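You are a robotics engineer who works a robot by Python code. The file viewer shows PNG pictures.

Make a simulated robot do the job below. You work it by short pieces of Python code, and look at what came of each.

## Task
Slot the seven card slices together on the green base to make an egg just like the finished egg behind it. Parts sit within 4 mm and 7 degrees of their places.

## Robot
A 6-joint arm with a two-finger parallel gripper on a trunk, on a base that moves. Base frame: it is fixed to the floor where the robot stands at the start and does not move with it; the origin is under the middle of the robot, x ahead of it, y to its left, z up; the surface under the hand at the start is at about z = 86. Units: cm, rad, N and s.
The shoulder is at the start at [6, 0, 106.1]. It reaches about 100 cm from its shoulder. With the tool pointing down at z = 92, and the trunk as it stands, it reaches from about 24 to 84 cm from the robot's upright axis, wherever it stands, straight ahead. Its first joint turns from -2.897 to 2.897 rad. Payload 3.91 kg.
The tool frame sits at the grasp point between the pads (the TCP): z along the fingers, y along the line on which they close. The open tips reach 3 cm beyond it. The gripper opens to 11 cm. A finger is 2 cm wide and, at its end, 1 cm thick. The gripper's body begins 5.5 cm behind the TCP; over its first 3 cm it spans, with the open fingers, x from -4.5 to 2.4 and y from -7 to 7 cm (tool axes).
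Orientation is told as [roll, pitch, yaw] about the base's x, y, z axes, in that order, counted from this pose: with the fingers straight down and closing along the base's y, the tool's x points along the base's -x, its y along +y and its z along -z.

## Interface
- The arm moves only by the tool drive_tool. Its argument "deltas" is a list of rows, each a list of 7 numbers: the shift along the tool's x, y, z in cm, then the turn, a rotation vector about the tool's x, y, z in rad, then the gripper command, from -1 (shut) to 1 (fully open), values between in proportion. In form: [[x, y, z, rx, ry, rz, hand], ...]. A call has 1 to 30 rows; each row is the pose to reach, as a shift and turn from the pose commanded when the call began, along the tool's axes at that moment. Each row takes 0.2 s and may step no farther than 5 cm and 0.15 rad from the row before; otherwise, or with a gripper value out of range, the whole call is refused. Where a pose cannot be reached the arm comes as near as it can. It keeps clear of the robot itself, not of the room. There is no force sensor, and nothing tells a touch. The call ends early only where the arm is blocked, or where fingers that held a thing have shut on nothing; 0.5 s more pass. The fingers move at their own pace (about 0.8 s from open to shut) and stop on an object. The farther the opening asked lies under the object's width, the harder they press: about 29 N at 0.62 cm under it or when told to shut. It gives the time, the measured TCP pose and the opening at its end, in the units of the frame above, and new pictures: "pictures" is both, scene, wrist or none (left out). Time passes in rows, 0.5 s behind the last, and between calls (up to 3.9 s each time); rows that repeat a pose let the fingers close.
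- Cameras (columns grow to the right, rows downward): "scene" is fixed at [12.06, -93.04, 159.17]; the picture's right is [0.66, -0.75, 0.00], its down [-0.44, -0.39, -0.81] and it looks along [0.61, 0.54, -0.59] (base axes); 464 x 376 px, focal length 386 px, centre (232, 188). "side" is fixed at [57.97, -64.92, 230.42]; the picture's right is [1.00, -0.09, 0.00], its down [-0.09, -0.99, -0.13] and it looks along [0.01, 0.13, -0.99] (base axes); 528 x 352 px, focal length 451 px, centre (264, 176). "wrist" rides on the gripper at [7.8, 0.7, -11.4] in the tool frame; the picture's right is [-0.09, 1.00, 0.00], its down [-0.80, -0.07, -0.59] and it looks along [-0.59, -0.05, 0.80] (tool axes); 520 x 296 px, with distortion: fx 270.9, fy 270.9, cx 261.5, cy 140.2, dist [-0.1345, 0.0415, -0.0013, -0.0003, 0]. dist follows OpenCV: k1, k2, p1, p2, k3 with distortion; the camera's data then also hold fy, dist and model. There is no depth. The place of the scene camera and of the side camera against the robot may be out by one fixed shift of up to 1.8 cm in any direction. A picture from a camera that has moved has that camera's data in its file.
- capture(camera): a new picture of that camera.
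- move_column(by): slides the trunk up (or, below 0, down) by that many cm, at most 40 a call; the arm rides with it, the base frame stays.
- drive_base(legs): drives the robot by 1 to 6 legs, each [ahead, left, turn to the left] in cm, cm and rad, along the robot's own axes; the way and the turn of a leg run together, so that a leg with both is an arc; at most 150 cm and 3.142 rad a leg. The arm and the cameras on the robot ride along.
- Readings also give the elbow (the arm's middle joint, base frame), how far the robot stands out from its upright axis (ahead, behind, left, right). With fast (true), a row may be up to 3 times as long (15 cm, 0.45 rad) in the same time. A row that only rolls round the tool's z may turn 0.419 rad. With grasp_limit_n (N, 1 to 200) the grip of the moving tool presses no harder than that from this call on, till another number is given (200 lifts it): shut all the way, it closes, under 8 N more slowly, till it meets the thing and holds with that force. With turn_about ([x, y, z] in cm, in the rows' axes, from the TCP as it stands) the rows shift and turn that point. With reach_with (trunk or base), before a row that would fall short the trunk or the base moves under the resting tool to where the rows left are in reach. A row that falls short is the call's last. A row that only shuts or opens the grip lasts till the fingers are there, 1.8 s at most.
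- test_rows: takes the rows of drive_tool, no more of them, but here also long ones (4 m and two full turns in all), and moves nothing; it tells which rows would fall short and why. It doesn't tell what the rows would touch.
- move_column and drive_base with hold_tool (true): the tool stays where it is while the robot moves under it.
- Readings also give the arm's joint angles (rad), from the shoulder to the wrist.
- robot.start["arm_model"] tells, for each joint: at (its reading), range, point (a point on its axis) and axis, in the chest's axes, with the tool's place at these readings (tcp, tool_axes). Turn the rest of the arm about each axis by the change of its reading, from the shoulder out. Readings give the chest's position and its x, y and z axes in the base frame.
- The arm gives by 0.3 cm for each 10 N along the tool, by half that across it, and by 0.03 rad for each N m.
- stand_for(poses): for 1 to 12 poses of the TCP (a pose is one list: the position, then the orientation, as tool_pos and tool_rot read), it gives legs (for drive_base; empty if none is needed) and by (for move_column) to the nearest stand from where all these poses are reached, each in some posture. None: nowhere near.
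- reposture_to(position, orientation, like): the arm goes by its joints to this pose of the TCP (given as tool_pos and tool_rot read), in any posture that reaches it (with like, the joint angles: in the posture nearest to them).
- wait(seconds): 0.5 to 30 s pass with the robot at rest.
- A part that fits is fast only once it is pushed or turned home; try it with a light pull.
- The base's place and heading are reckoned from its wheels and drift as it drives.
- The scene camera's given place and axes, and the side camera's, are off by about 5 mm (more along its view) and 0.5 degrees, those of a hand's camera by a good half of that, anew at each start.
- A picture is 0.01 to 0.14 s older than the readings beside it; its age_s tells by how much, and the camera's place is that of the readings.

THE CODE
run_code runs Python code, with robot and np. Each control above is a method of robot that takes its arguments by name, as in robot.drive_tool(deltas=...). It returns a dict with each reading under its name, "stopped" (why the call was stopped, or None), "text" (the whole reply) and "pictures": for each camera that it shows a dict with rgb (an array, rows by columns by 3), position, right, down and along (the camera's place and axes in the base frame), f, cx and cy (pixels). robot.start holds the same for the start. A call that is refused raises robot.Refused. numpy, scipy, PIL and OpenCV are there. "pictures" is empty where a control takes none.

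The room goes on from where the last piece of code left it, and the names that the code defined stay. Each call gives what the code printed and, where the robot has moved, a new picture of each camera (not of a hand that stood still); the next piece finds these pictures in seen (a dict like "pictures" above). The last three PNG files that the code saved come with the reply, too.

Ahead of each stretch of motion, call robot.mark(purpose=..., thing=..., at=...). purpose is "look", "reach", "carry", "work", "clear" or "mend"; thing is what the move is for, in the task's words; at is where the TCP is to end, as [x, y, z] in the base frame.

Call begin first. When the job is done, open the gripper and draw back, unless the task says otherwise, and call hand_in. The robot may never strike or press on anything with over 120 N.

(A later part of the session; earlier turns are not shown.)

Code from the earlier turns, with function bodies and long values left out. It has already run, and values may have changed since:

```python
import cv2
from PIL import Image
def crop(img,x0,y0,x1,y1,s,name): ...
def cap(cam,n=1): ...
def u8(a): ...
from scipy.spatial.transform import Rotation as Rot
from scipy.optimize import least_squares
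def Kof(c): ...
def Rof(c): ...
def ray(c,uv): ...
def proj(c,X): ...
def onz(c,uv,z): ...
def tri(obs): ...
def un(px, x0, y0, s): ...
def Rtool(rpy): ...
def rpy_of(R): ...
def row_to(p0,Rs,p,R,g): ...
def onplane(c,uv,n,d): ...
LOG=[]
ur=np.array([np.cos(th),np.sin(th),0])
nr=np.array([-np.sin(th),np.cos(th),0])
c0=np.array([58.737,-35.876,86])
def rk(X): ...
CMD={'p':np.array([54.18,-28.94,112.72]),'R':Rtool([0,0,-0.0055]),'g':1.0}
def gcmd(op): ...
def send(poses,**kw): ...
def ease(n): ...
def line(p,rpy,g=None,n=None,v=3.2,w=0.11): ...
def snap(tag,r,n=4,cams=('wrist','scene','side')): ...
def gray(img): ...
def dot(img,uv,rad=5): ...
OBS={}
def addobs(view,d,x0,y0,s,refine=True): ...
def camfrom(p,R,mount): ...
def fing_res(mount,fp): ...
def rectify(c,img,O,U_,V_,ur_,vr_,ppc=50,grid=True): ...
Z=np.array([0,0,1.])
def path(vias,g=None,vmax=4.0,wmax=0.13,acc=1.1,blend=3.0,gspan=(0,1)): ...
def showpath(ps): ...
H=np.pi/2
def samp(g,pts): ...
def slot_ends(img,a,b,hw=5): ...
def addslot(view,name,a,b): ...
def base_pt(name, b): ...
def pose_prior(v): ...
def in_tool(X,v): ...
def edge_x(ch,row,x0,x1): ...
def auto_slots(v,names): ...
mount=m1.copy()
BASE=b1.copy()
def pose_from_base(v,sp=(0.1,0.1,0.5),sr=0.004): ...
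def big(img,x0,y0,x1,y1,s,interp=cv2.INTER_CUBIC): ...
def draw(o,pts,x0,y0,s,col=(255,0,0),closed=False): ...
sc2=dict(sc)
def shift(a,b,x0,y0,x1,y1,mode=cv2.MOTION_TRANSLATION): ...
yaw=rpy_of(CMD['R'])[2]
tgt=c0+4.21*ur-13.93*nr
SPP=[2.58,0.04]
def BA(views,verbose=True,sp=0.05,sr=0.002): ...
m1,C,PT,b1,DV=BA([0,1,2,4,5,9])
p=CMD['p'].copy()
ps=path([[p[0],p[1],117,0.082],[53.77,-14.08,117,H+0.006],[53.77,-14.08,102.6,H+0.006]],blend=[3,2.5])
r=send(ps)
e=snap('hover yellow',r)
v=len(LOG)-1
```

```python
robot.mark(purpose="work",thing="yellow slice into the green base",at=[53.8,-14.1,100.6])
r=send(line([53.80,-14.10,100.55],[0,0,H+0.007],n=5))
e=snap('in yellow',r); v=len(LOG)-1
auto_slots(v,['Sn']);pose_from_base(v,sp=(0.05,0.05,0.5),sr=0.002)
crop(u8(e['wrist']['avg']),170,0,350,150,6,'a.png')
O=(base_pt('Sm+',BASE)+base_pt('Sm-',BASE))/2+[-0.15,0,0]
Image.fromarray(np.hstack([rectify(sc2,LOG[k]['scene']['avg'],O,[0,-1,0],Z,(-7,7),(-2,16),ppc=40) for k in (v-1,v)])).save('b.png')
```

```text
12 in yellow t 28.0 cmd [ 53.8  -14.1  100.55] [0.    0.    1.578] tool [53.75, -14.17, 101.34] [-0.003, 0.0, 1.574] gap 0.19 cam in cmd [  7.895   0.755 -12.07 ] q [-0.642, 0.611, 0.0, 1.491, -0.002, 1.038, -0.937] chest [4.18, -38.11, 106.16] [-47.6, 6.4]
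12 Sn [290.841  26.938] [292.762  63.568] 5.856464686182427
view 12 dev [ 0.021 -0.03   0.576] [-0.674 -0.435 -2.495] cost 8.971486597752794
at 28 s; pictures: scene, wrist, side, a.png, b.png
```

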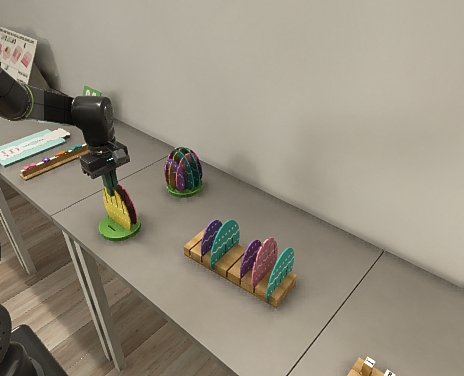

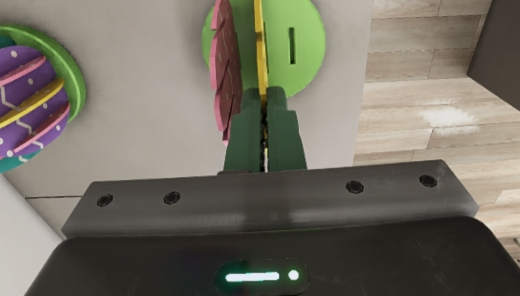

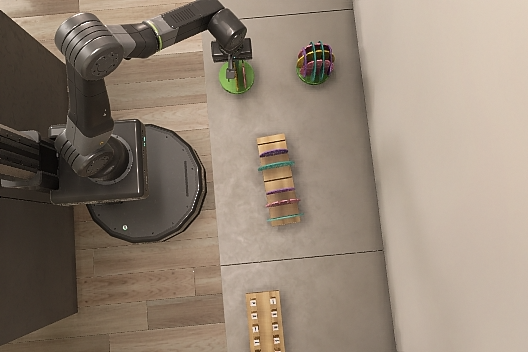

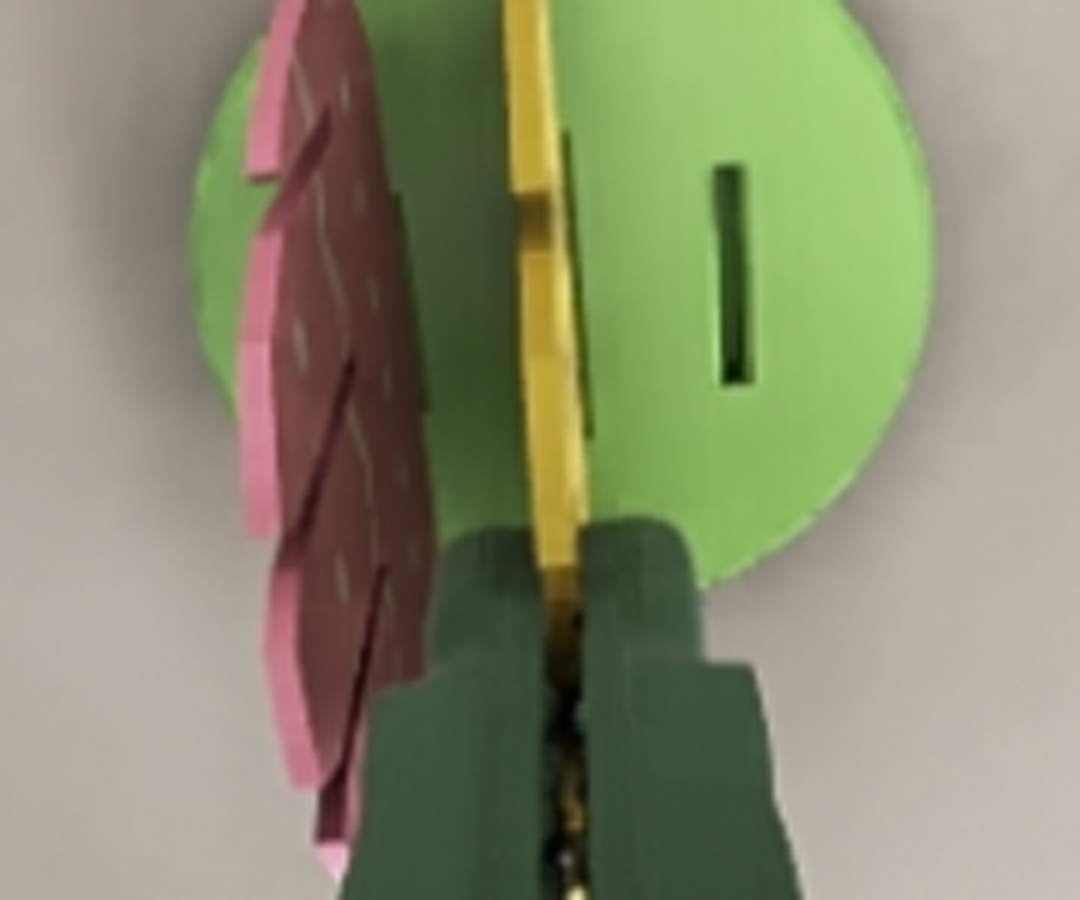

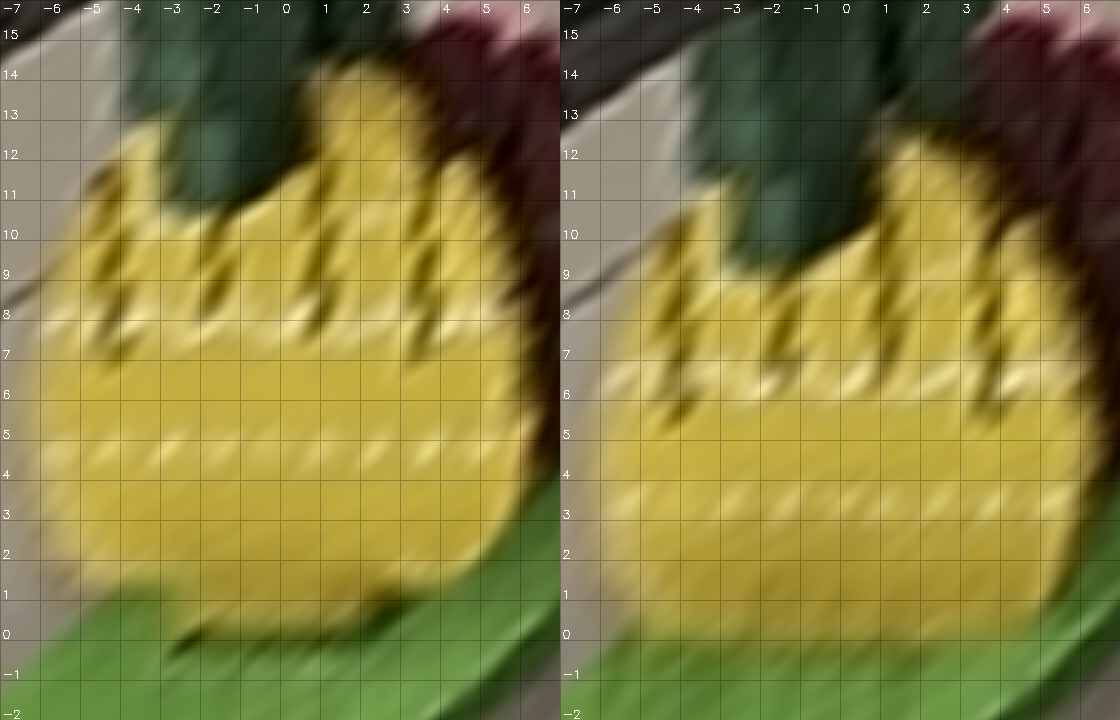

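```python
robot.mark(purpose="work",thing="yellow slice, light pull",at=[53.8,-14.1,101.45])
r=send(line([53.79,-14.10,101.45],[0,0,H+0.007],n=3))
e=snap('pull yellow',r); v=len(LOG)-1
auto_slots(v,['Sn']);pose_from_base(v,sp=(0.05,0.05,0.5),sr=0.002)
a,b=v-1,v
print('scene base',shift(LOG[a]['scene']['avg'],LOG[b]['scene']['avg'],95,222,120,245),'scene slice',shift(LOG[a]['scene']['avg'],LOG[b]['scene']['avg'],104,192,124,214),'scene hand',shift(LOG[a]['scene']['avg'],LOG[b]['scene']['avg'],80,140,130,175))
print('wrist pink',shift(LOG[a]['wrist']['avg'],LOG[b]['wrist']['avg'],205,15,235,140),'wrist base',shift(LOG[a]['wrist']['avg'],LOG[b]['wrist']['avg'],280,15,310,75),'wrist egg',shift(LOG[a]['wrist']['avg'],LOG[b]['wrist']['avg'],5,50,70,150))
```

```text
13 pull yellow t 29.1 cmd [ 53.79 -14.1  101.45] [0.    0.    1.578] tool [53.64, -14.19, 101.53] [0.001, 0.003, 1.573] gap 0.19 cam in cmd [  7.795   0.685 -11.52 ] q [-0.641, 0.604, 0.0, 1.485, -0.002, 1.054, -0.937] chest [4.41, -38.08, 106.13] [-47.6, 6.4]
13 Sn [290.478  26.089] [291.784  62.55 ] 6.128667513623992
view 13 dev [ 0.003 -0.024 -0.026] [-0.513 -0.059 -0.547] cost 0.6964099514273165
scene base (array([-0.01,  0.01], dtype=float32), 0.994) scene slice (array([-0.2 , -0.76], dtype=float32), 0.945) scene hand (array([-0.23, -1.2 ], dtype=float32), 0.901)
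wrist pink (array([ 1.11, -2.99], dtype=float32), 0.979) wrist base (array([-0.59, -0.97], dtype=float32), 0.979) wrist egg (array([ 1.48, -1.36], dtype=float32), 0.965)
at 29 s; pictures: scene, wrist, side
```

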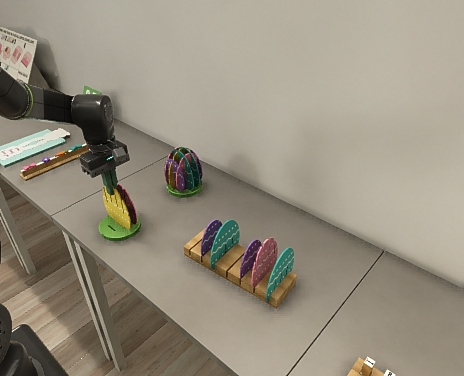

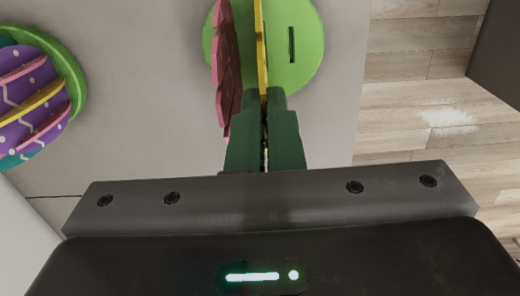

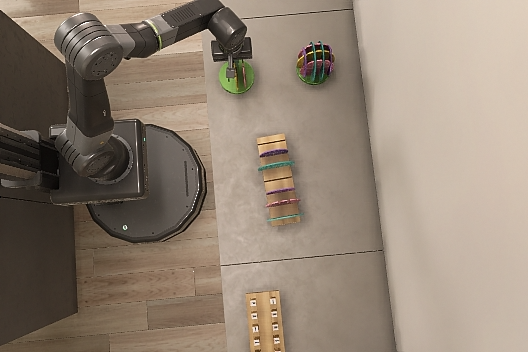

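```python
def lk(a,b,pts,win=11):
    A=u8(gray(a));B=u8(gray(b));p=np.array(pts,np.float32).reshape(-1,1,2)
    q,st,err=cv2.calcOpticalFlowPyrLK(A,B,p,None,winSize=(win,win),maxLevel=1,criteria=(3,60,0.001))
    return q.reshape(-1,2)-p.reshape(-1,2)
for a,b in ((6,7),(7,8),(6,8)):
    A,B=LOG[a]['wrist']['avg'],LOG[b]['wrist']['avg']
    print(a,b,'egg',shift(A,B,15,50,85,150),'base',shift(A,B,280,10,335,82),'seam',lk(A,B,[[55,201]],15),'floor',shift(A,B,400,20,500,140))
    print('   slot ends',lk(A,B,[[291,20],[293,73],[321,26],[320,64]]).ravel())
    print('   teeth',lk(A,B,[[258,28],[261.5,91],[262,111]],7).ravel())
    A,B=LOG[a]['scene']['avg'],LOG[b]['scene']['avg']
    print('   scene slice',shift(A,B,114,194,136,218),'wristbody',shift(A,B,80,85,125,135),'hand',shift(A,B,88,135,136,160))
print(shift(LOG[8]['scene']['avg'],LOG[9]['scene']['avg'],114,196,136,218))
a,b=12,13;A,B=LOG[a]['scene']['avg'],LOG[b]['scene']['avg']
print('yellow wristbody',shift(A,B,72,92,118,142))
A,B=LOG[a]['wrist']['avg'],LOG[b]['wrist']['avg'];print('floor',shift(A,B,400,20,500,140))
```

```text
6 7 egg (array([0.29, 0.34], dtype=float32), 0.983) base (array([-0.45, -0.13], dtype=float32), 0.957) seam [[-2.808 -0.042]] floor (array([-0.77, -0.93], dtype=float32), 0.999)
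   slot ends [-0.643  0.22  -0.427 -0.348 -0.505  0.231 -0.55  -0.386]
   teeth [-0.205  0.105 -0.001  0.276  0.043  0.129]
   scene slice (array([ 0.05, -0.16], dtype=float32), 0.956) wristbody (array([ 0.24, -0.1 ], dtype=float32), 0.986) hand (array([ 0.22, -0.14], dtype=float32), 0.955)
7 8 egg (array([-0.07, -0.12], dtype=float32), 0.997) base (array([-0.74, -0.14], dtype=float32), 0.985) seam [[1.12 0.02]] floor (array([-0.56,  0.11], dtype=float32), 0.999)
   slot ends [-0.583 -0.095 -0.388 -0.217 -0.824 -0.194 -1.025 -0.003]
   teeth [ -1.327   0.187 -10.524  82.085   4.658 115.533]
   scene slice None wristbody (array([-0.14, -0.28], dtype=float32), 0.985) hand (array([-0.1 , -0.15], dtype=float32), 0.919)
6 8 egg (array([0.25, 0.22], dtype=float32), 0.988) base (array([-1.18, -0.24], dtype=float32), 0.972) seam [[-1.532 -0.041]] floor (array([-1.35, -0.84], dtype=float32), 0.992)
   slot ends [-1.24   0.093 -0.796 -0.524 -1.334 -0.015 -1.556 -0.329]
   teeth [ -1.536   0.381 -10.495  82.292  15.083 116.03 ]
   scene slice (array([0.03, 0.04], dtype=float32), 0.838) wristbody (array([ 0.15, -0.37], dtype=float32), 0.98) hand (array([ 0.09, -0.23], dtype=float32), 0.927)
(array([ 0.11, -0.17], dtype=float32), 0.803)
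yellow wristbody (array([-0.31, -1.58], dtype=float32), 0.978)
floor (array([-1.71,  0.13], dtype=float32), 0.998)
at 29 s; pictures: none, as the robot has not moved
```

```python
robot.mark(purpose="work",thing="yellow slice, lift clear and press home again",at=[53.79,-14.09,100.6])
R_=Rtool([0,0,H+0.007])
r=send([(np.array([53.79,-14.09,z]),R_,-1.0) for z in (101.9,102.5,102.6,102.3,101.7,101.1,100.65,100.5)])
e=snap('in yellow 2',r); v=len(LOG)-1
r=send(line([53.79,-14.09,101.27],[0,0,H+0.007],n=3))
e=snap('pull yellow 2',r)
def cmpv(a,b):
    A,B=LOG[a]['scene']['avg'],LOG[b]['scene']['avg']
    print(a,b,'scene slice',shift(A,B,104,192,124,214),'hand',shift(A,B,80,140,130,175),'wristbody',shift(A,B,72,92,118,142))
    A,B=LOG[a]['wrist']['avg'],LOG[b]['wrist']['avg']
    print('    wrist pink',shift(A,B,205,15,235,85),'base',shift(A,B,280,15,310,75),'egg',shift(A,B,5,50,70,150))
cmpv(12,v);cmpv(v,v+1);cmpv(v+1,13)
```

```text
14 in yellow 2 t 31.0 cmd [ 53.79 -14.09 100.5 ] [0.    0.    1.578] tool [53.5, -14.32, 101.3] [-0.004, 0.0, 1.574] gap 0.19 cam in cmd [  8.054   0.856 -12.12 ] q [-0.642, 0.609, 0.0, 1.492, -0.003, 1.037, -0.935] chest [4.3, -38.1, 106.08] [-47.6, 6.4]
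15 pull yellow 2 t 31.9 cmd [ 53.79 -14.09 101.27] [0.    0.    1.578] tool [53.71, -14.19, 101.25] [-0.002, 0.006, 1.575] gap 0.19 cam in cmd [  7.875   0.715 -11.43 ] q [-0.644, 0.606, 0.0, 1.492, -0.007, 1.044, -0.932] chest [4.43, -38.02, 106.02] [-47.6, 6.4]
12 14 scene slice (array([-0.12,  0.26], dtype=float32), 0.953) hand (array([-0.2 ,  0.12], dtype=float32), 0.97) wristbody (array([-0.3 ,  0.06], dtype=float32), 0.982)
    wrist pink (array([-0.72,  0.18], dtype=float32), 0.991) base (array([-0.6 ,  0.08], dtype=float32), 0.98) egg (array([-0.43,  0.05], dtype=float32), 0.985)
14 15 scene slice (array([-0.04,  0.08], dtype=float32), 0.969) hand (array([-0.46, -0.27], dtype=float32), 0.919) wristbody (array([-0.48, -0.25], dtype=float32), 0.96)
    wrist pink (array([-0.38, -0.43], dtype=float32), 0.942) base (array([-0.41, -0.03], dtype=float32), 0.923) egg (array([-0.51, -0.28], dtype=float32), 0.991)
15 13 scene slice (array([ 0.02, -1.09], dtype=float32), 0.974) hand (array([ 0.46, -1.08], dtype=float32), 0.911) wristbody (array([ 0.53, -1.35], dtype=float32), 0.967)
    wrist pink (array([ 2.5 , -1.47], dtype=float32), 0.959) base (array([ 0.37, -1.06], dtype=float32), 0.913) egg (array([ 2.44, -1.12], dtype=float32), 0.972)
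at 32 s; pictures: scene, wrist, side
```

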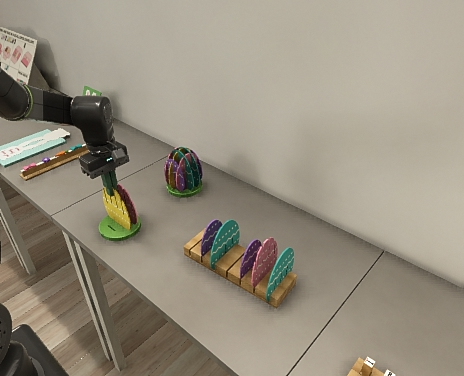

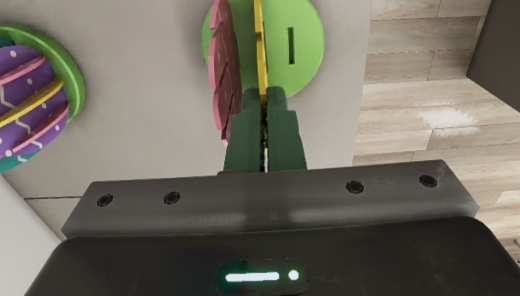

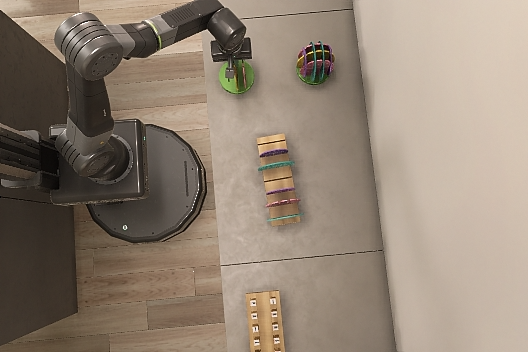

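```python
p=CMD['p'].copy(); yaw=rpy_of(CMD['R'])[2]
tgt=c0+4.33*ur-21.93*nr; tgt[2]=100.55
robot.mark(purpose="clear",thing="yellow slice",at=[float(p[0]),float(p[1]),107.0])
r=send([(CMD['p'],CMD['R'],gcmd(1.5))])
e=snap('released yellow',r);v=len(LOG)-1
cmpv(v-1,v)
crop(u8(e['wrist']['avg']),170,0,350,170,6,'c.png')
robot.mark(purpose="reach",thing="second pink slice",at=[float(x) for x in tgt])
ps=path([[p[0],p[1],108,yaw],[tgt[0],tgt[1],108,0.082],[tgt[0],tgt[1],tgt[2],0.082]],g=gcmd(2.3),blend=[3,2.2],gspan=(0.2,0.6))
r=send(ps)
e=snap('at pink2',r);v=len(LOG)-1
crop(u8(e['wrist']['avg']),100,0,500,190,4,'a.png')
Image.fromarray(np.hstack([big(LOG[k]['wrist']['avg'],240,0,290,160,7) for k in (2,v)])).save('b.png')
```

```text
16 released yellow t 32.9 cmd [ 53.79 -14.09 101.27] [0.    0.    1.578] tool [53.7, -14.29, 101.31] [0.005, 0.001, 1.575] gap 1.49 cam in cmd [  7.796   0.565 -11.46 ] q [-0.641, 0.609, 0.0, 1.485, 0.005, 1.051, -0.942] chest [4.43, -38.02, 106.03] [-47.6, 6.4]
15 16 scene slice (array([-0.  , -0.11], dtype=float32), 0.859) hand (array([ 0.76, -0.29], dtype=float32), 0.9) wristbody (array([ 0.94, -0.33], dtype=float32), 0.964)
    wrist pink (array([ 0.4 , -0.58], dtype=float32), 0.975) base (array([-0.71, -1.03], dtype=float32), 0.988) egg (array([-1.37,  0.27], dtype=float32), 0.976)
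17 at pink2 t 37.6 cmd [ 64.87  -57.372 100.55 ] [0.    0.    0.082] tool [64.8, -57.48, 100.52] [0.0, 0.002, 0.081] gap 2.21 cam in cmd [  7.709   0.695 -11.38 ] q [0.22, 0.775, 0.0, 1.215, 0.0, 1.152, -0.307] chest [4.4, -38.19, 106.06] [-47.6, 6.4]
at 38 s; pictures: scene, wrist, side, c.png, a.png, b.png
```

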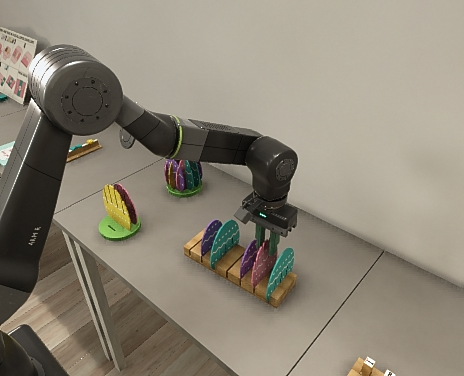

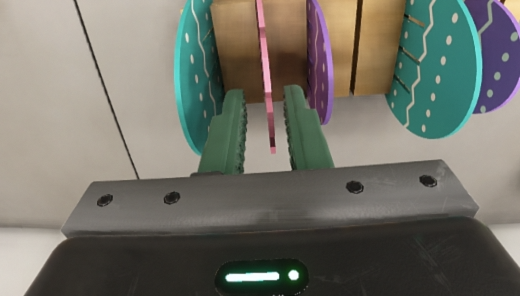

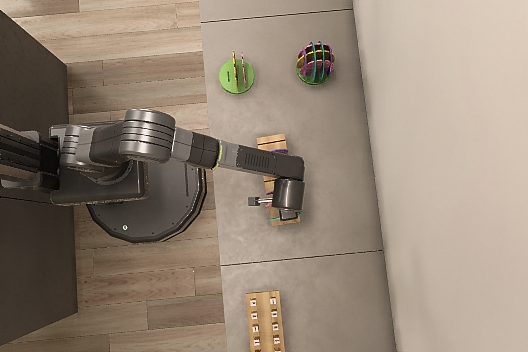

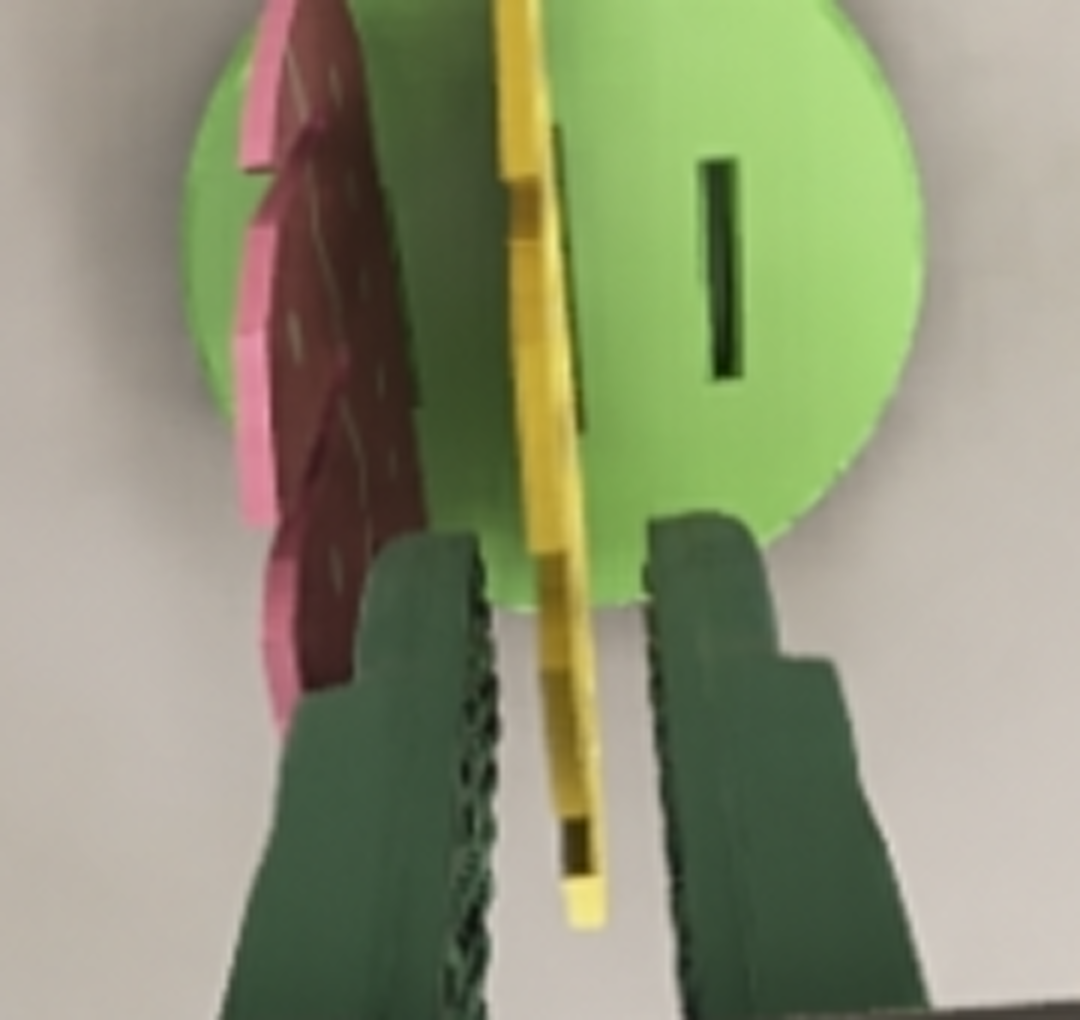

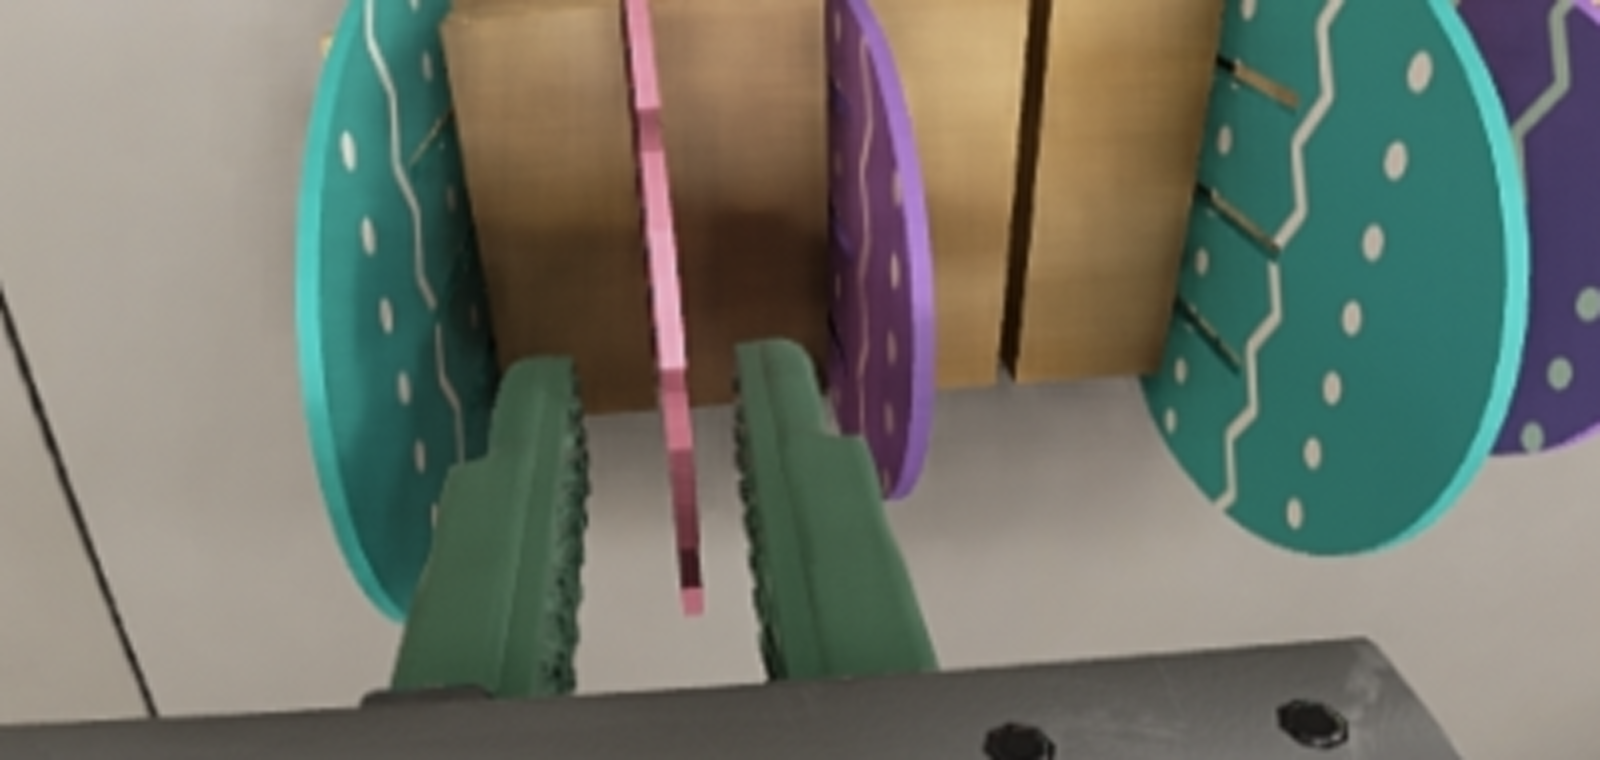

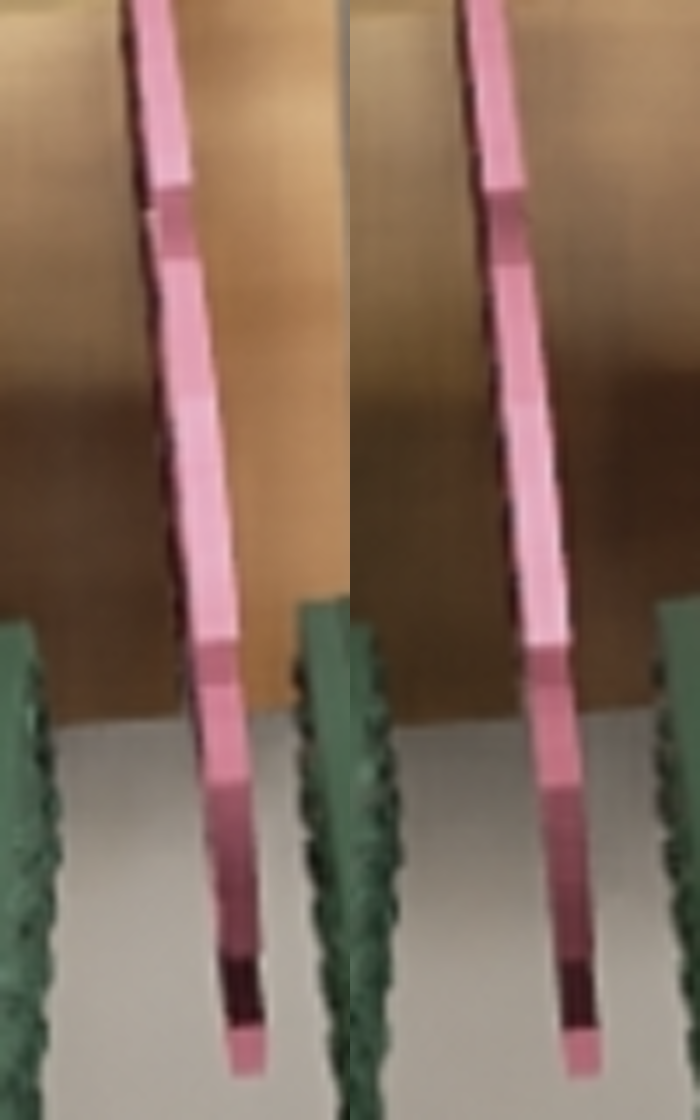

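```python
p=CMD['p']-0.13*nr
r=send([(p,CMD['R'],gcmd(1.6)),(p,CMD['R'],-1.0)])
e=snap('closed pink2',r,n=2,cams=('wrist',))
assert 0.1<r['finger_gap']<0.4
T=[51.19,-14.05]
robot.mark(purpose="carry",thing="second pink slice",at=T+[100.2])
ps=path([[p[0],p[1],118.5,0.082],T+[118.5,H+0.008],T+[101.7,H+0.008]],blend=[3,2.5])
print(len(ps),robot.test_rows(deltas=[[float(x) for x in row_to(CMD['p'],CMD['R'],*q)] for q in ps])['text'])
r=send(ps)
e=snap('hover pink2',r); v=len(LOG)-1
o=big(e['wrist']['avg'],150,0,330,150,6)
crop(u8(e['scene']['avg']),80,175,150,250,13,'b.png')
Image.fromarray(o).save('a.png')
Image.fromarray(np.hstack([big(LOG[k]['wrist']['avg'],240,0,290,120,9) for k in (5,v-1,v)])).save('c.png')
```

```text
18 closed pink2 t 38.5 cmd [ 64.881 -57.501 100.55 ] [0.    0.    0.082] tool [64.77, -57.43, 100.65] [0.0, 0.002, 0.081] gap 0.22 cam in cmd [  7.783   0.781 -11.33 ] q [0.222, 0.775, 0.0, 1.215, 0.0, 1.152, -0.307] chest [4.4, -38.19, 106.06] [-47.6, 6.4]
24 every row is in reach
19 hover pink2 t 43.8 cmd [ 51.19 -14.05 101.7 ] [0.    0.    1.579] tool [51.15, -13.88, 101.76] [0.001, 0.003, 1.575] gap 0.22 cam in cmd [  7.716   0.542 -11.47 ] q [-0.677, 0.564, 0.0, 1.548, -0.002, 1.033, -0.901] chest [4.29, -38.01, 106.09] [-47.6, 6.4]
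at 44 s; pictures: scene, wrist, side, b.png, a.png, c.png
```

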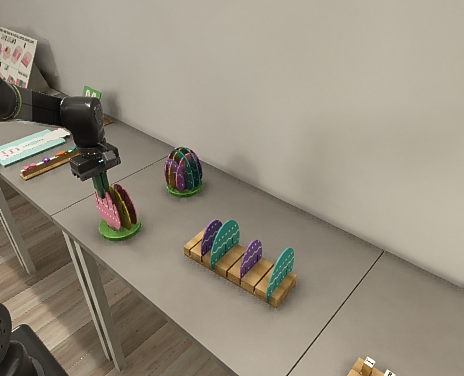

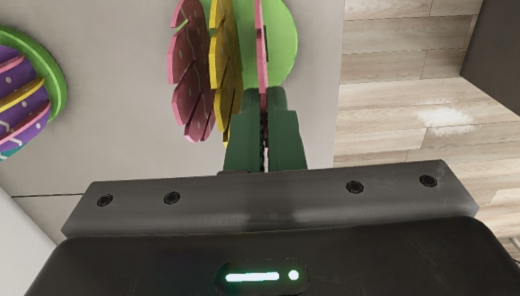

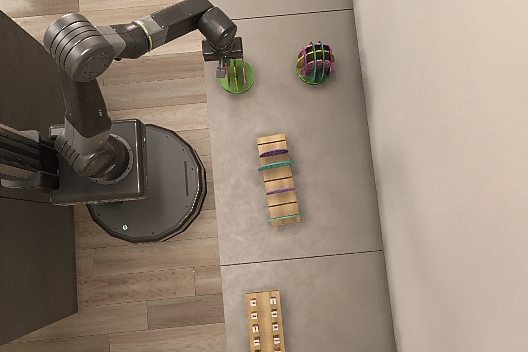

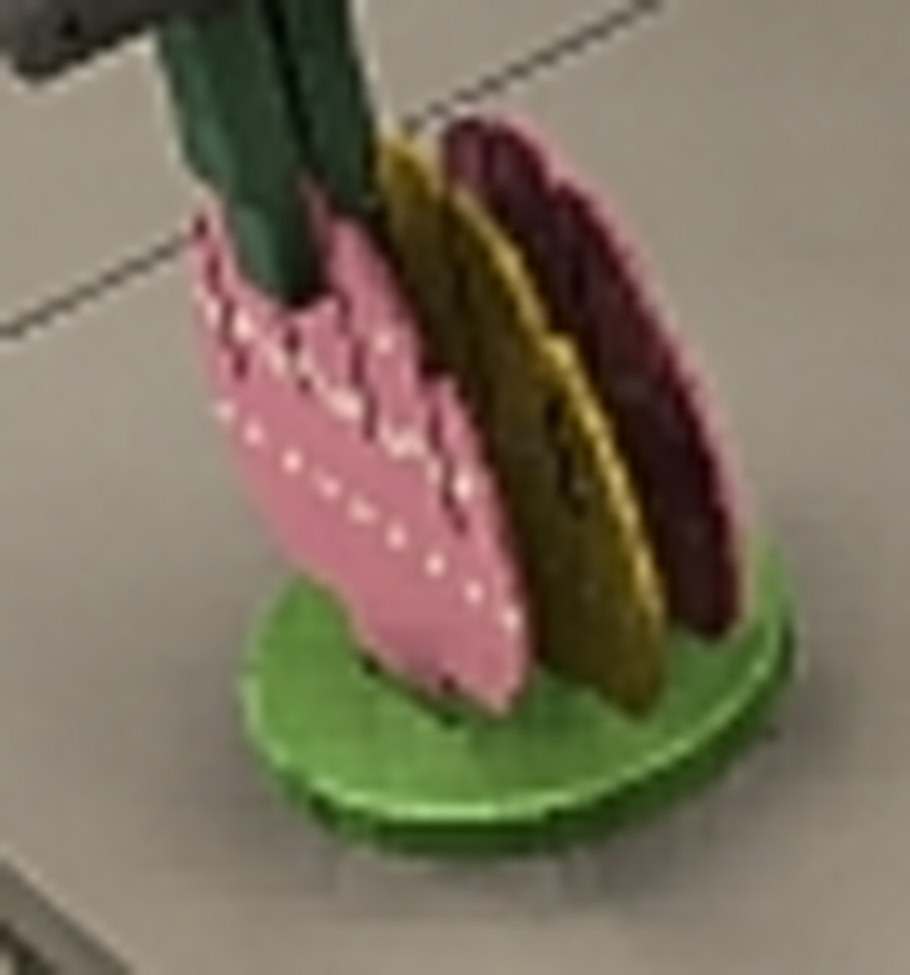

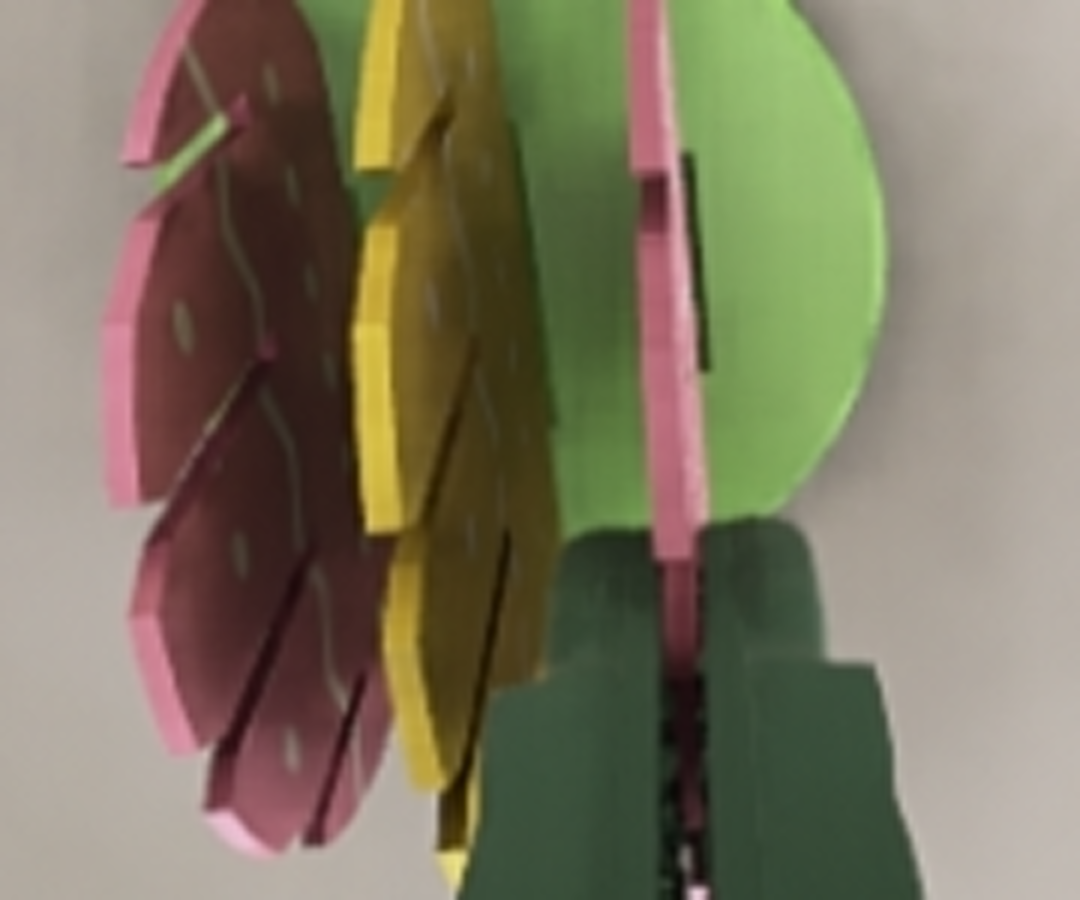

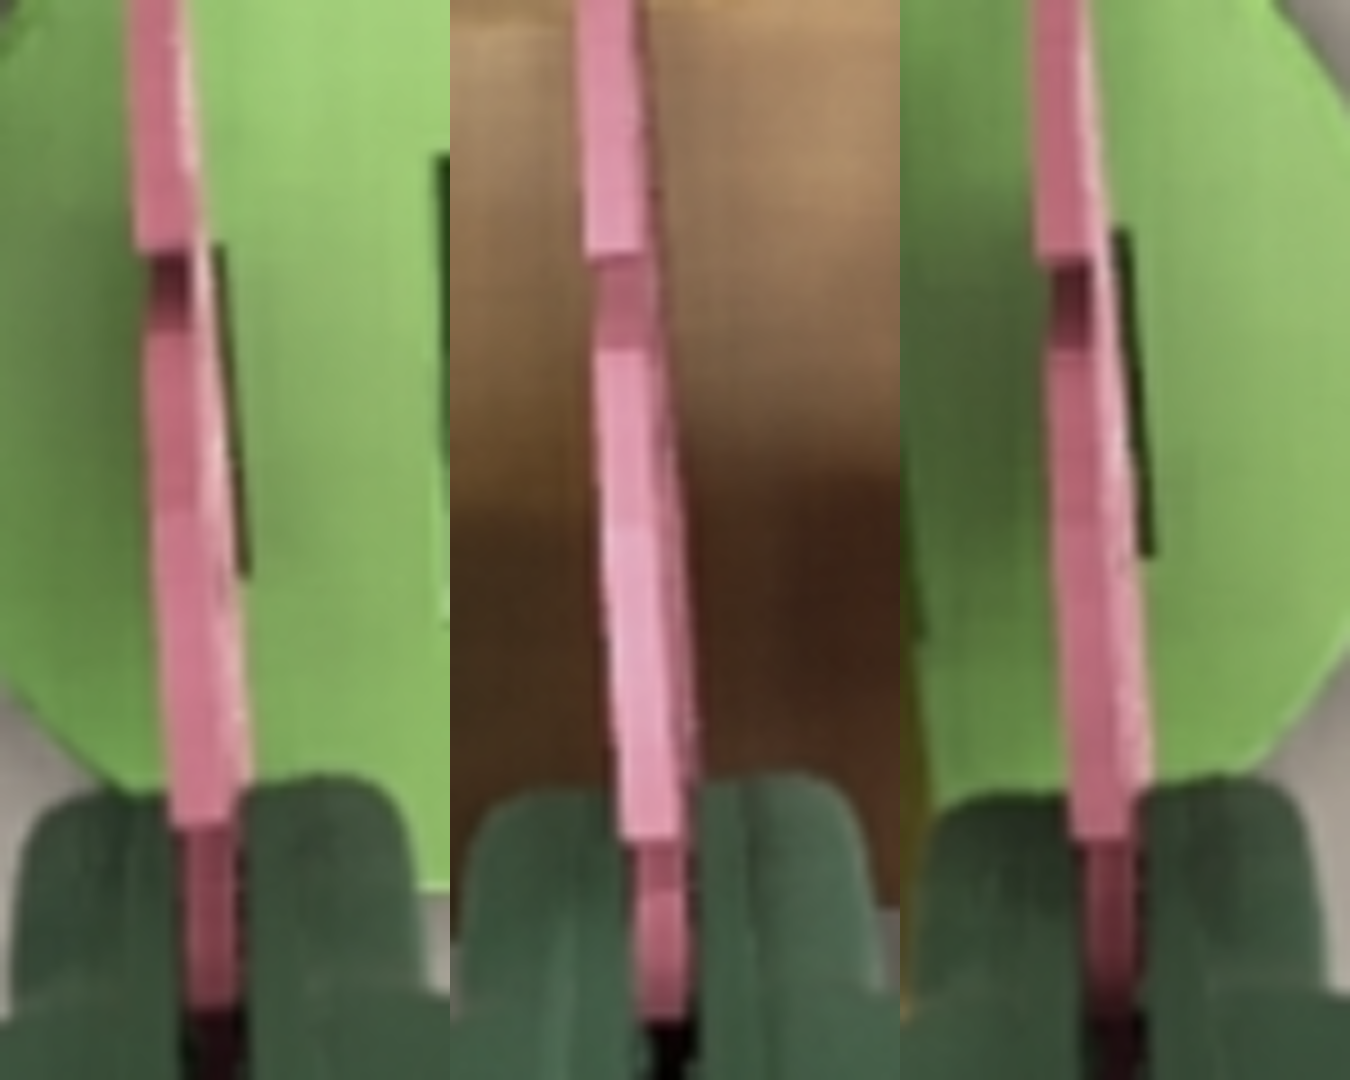

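```python
T=[51.125,-14.10];R_=Rtool([0,0,H+0.008])
robot.mark(purpose="work",thing="second pink slice into the green base",at=T+[100.2])
r=send([(np.array(T+[z]),R_,-1.0) for z in (101.55,101.15,100.6,100.1,99.75,99.6)])
e=snap('in pink2',r); v=len(LOG)-1
crop(u8(e['wrist']['avg']),150,0,330,170,6,'a.png')
O=(base_pt('Sn+',BASE)+base_pt('Sn-',BASE))/2+[-0.15,0,0]
Image.fromarray(np.hstack([rectify(sc2,LOG[k]['scene']['avg'],O,[0,-1,0],Z,(-7,7),(-2,16),ppc=40) for k in (v-1,v)])).save('b.png')
print(lk(LOG[v-1]['wrist']['avg'],e['wrist']['avg'],un([[138,505],[400,530],[152,165],[390,170]],150,0,6),21))
```

```text
20 in pink2 t 45.2 cmd [ 51.125 -14.1    99.6  ] [0.    0.    1.579] tool [51.01, -14.15, 100.23] [-0.004, 0.004, 1.574] gap 0.22 cam in cmd [  7.654   0.726 -12.04 ] q [-0.681, 0.585, 0.0, 1.573, -0.009, 0.984, -0.895] chest [4.25, -38.07, 106.21] [-47.6, 6.4]
[[-9.857 15.493]
 [-7.692 17.157]
 [-8.591  9.185]
 [-6.573 10.938]]
at 45 s; pictures: scene, wrist, side, a.png, b.png
```

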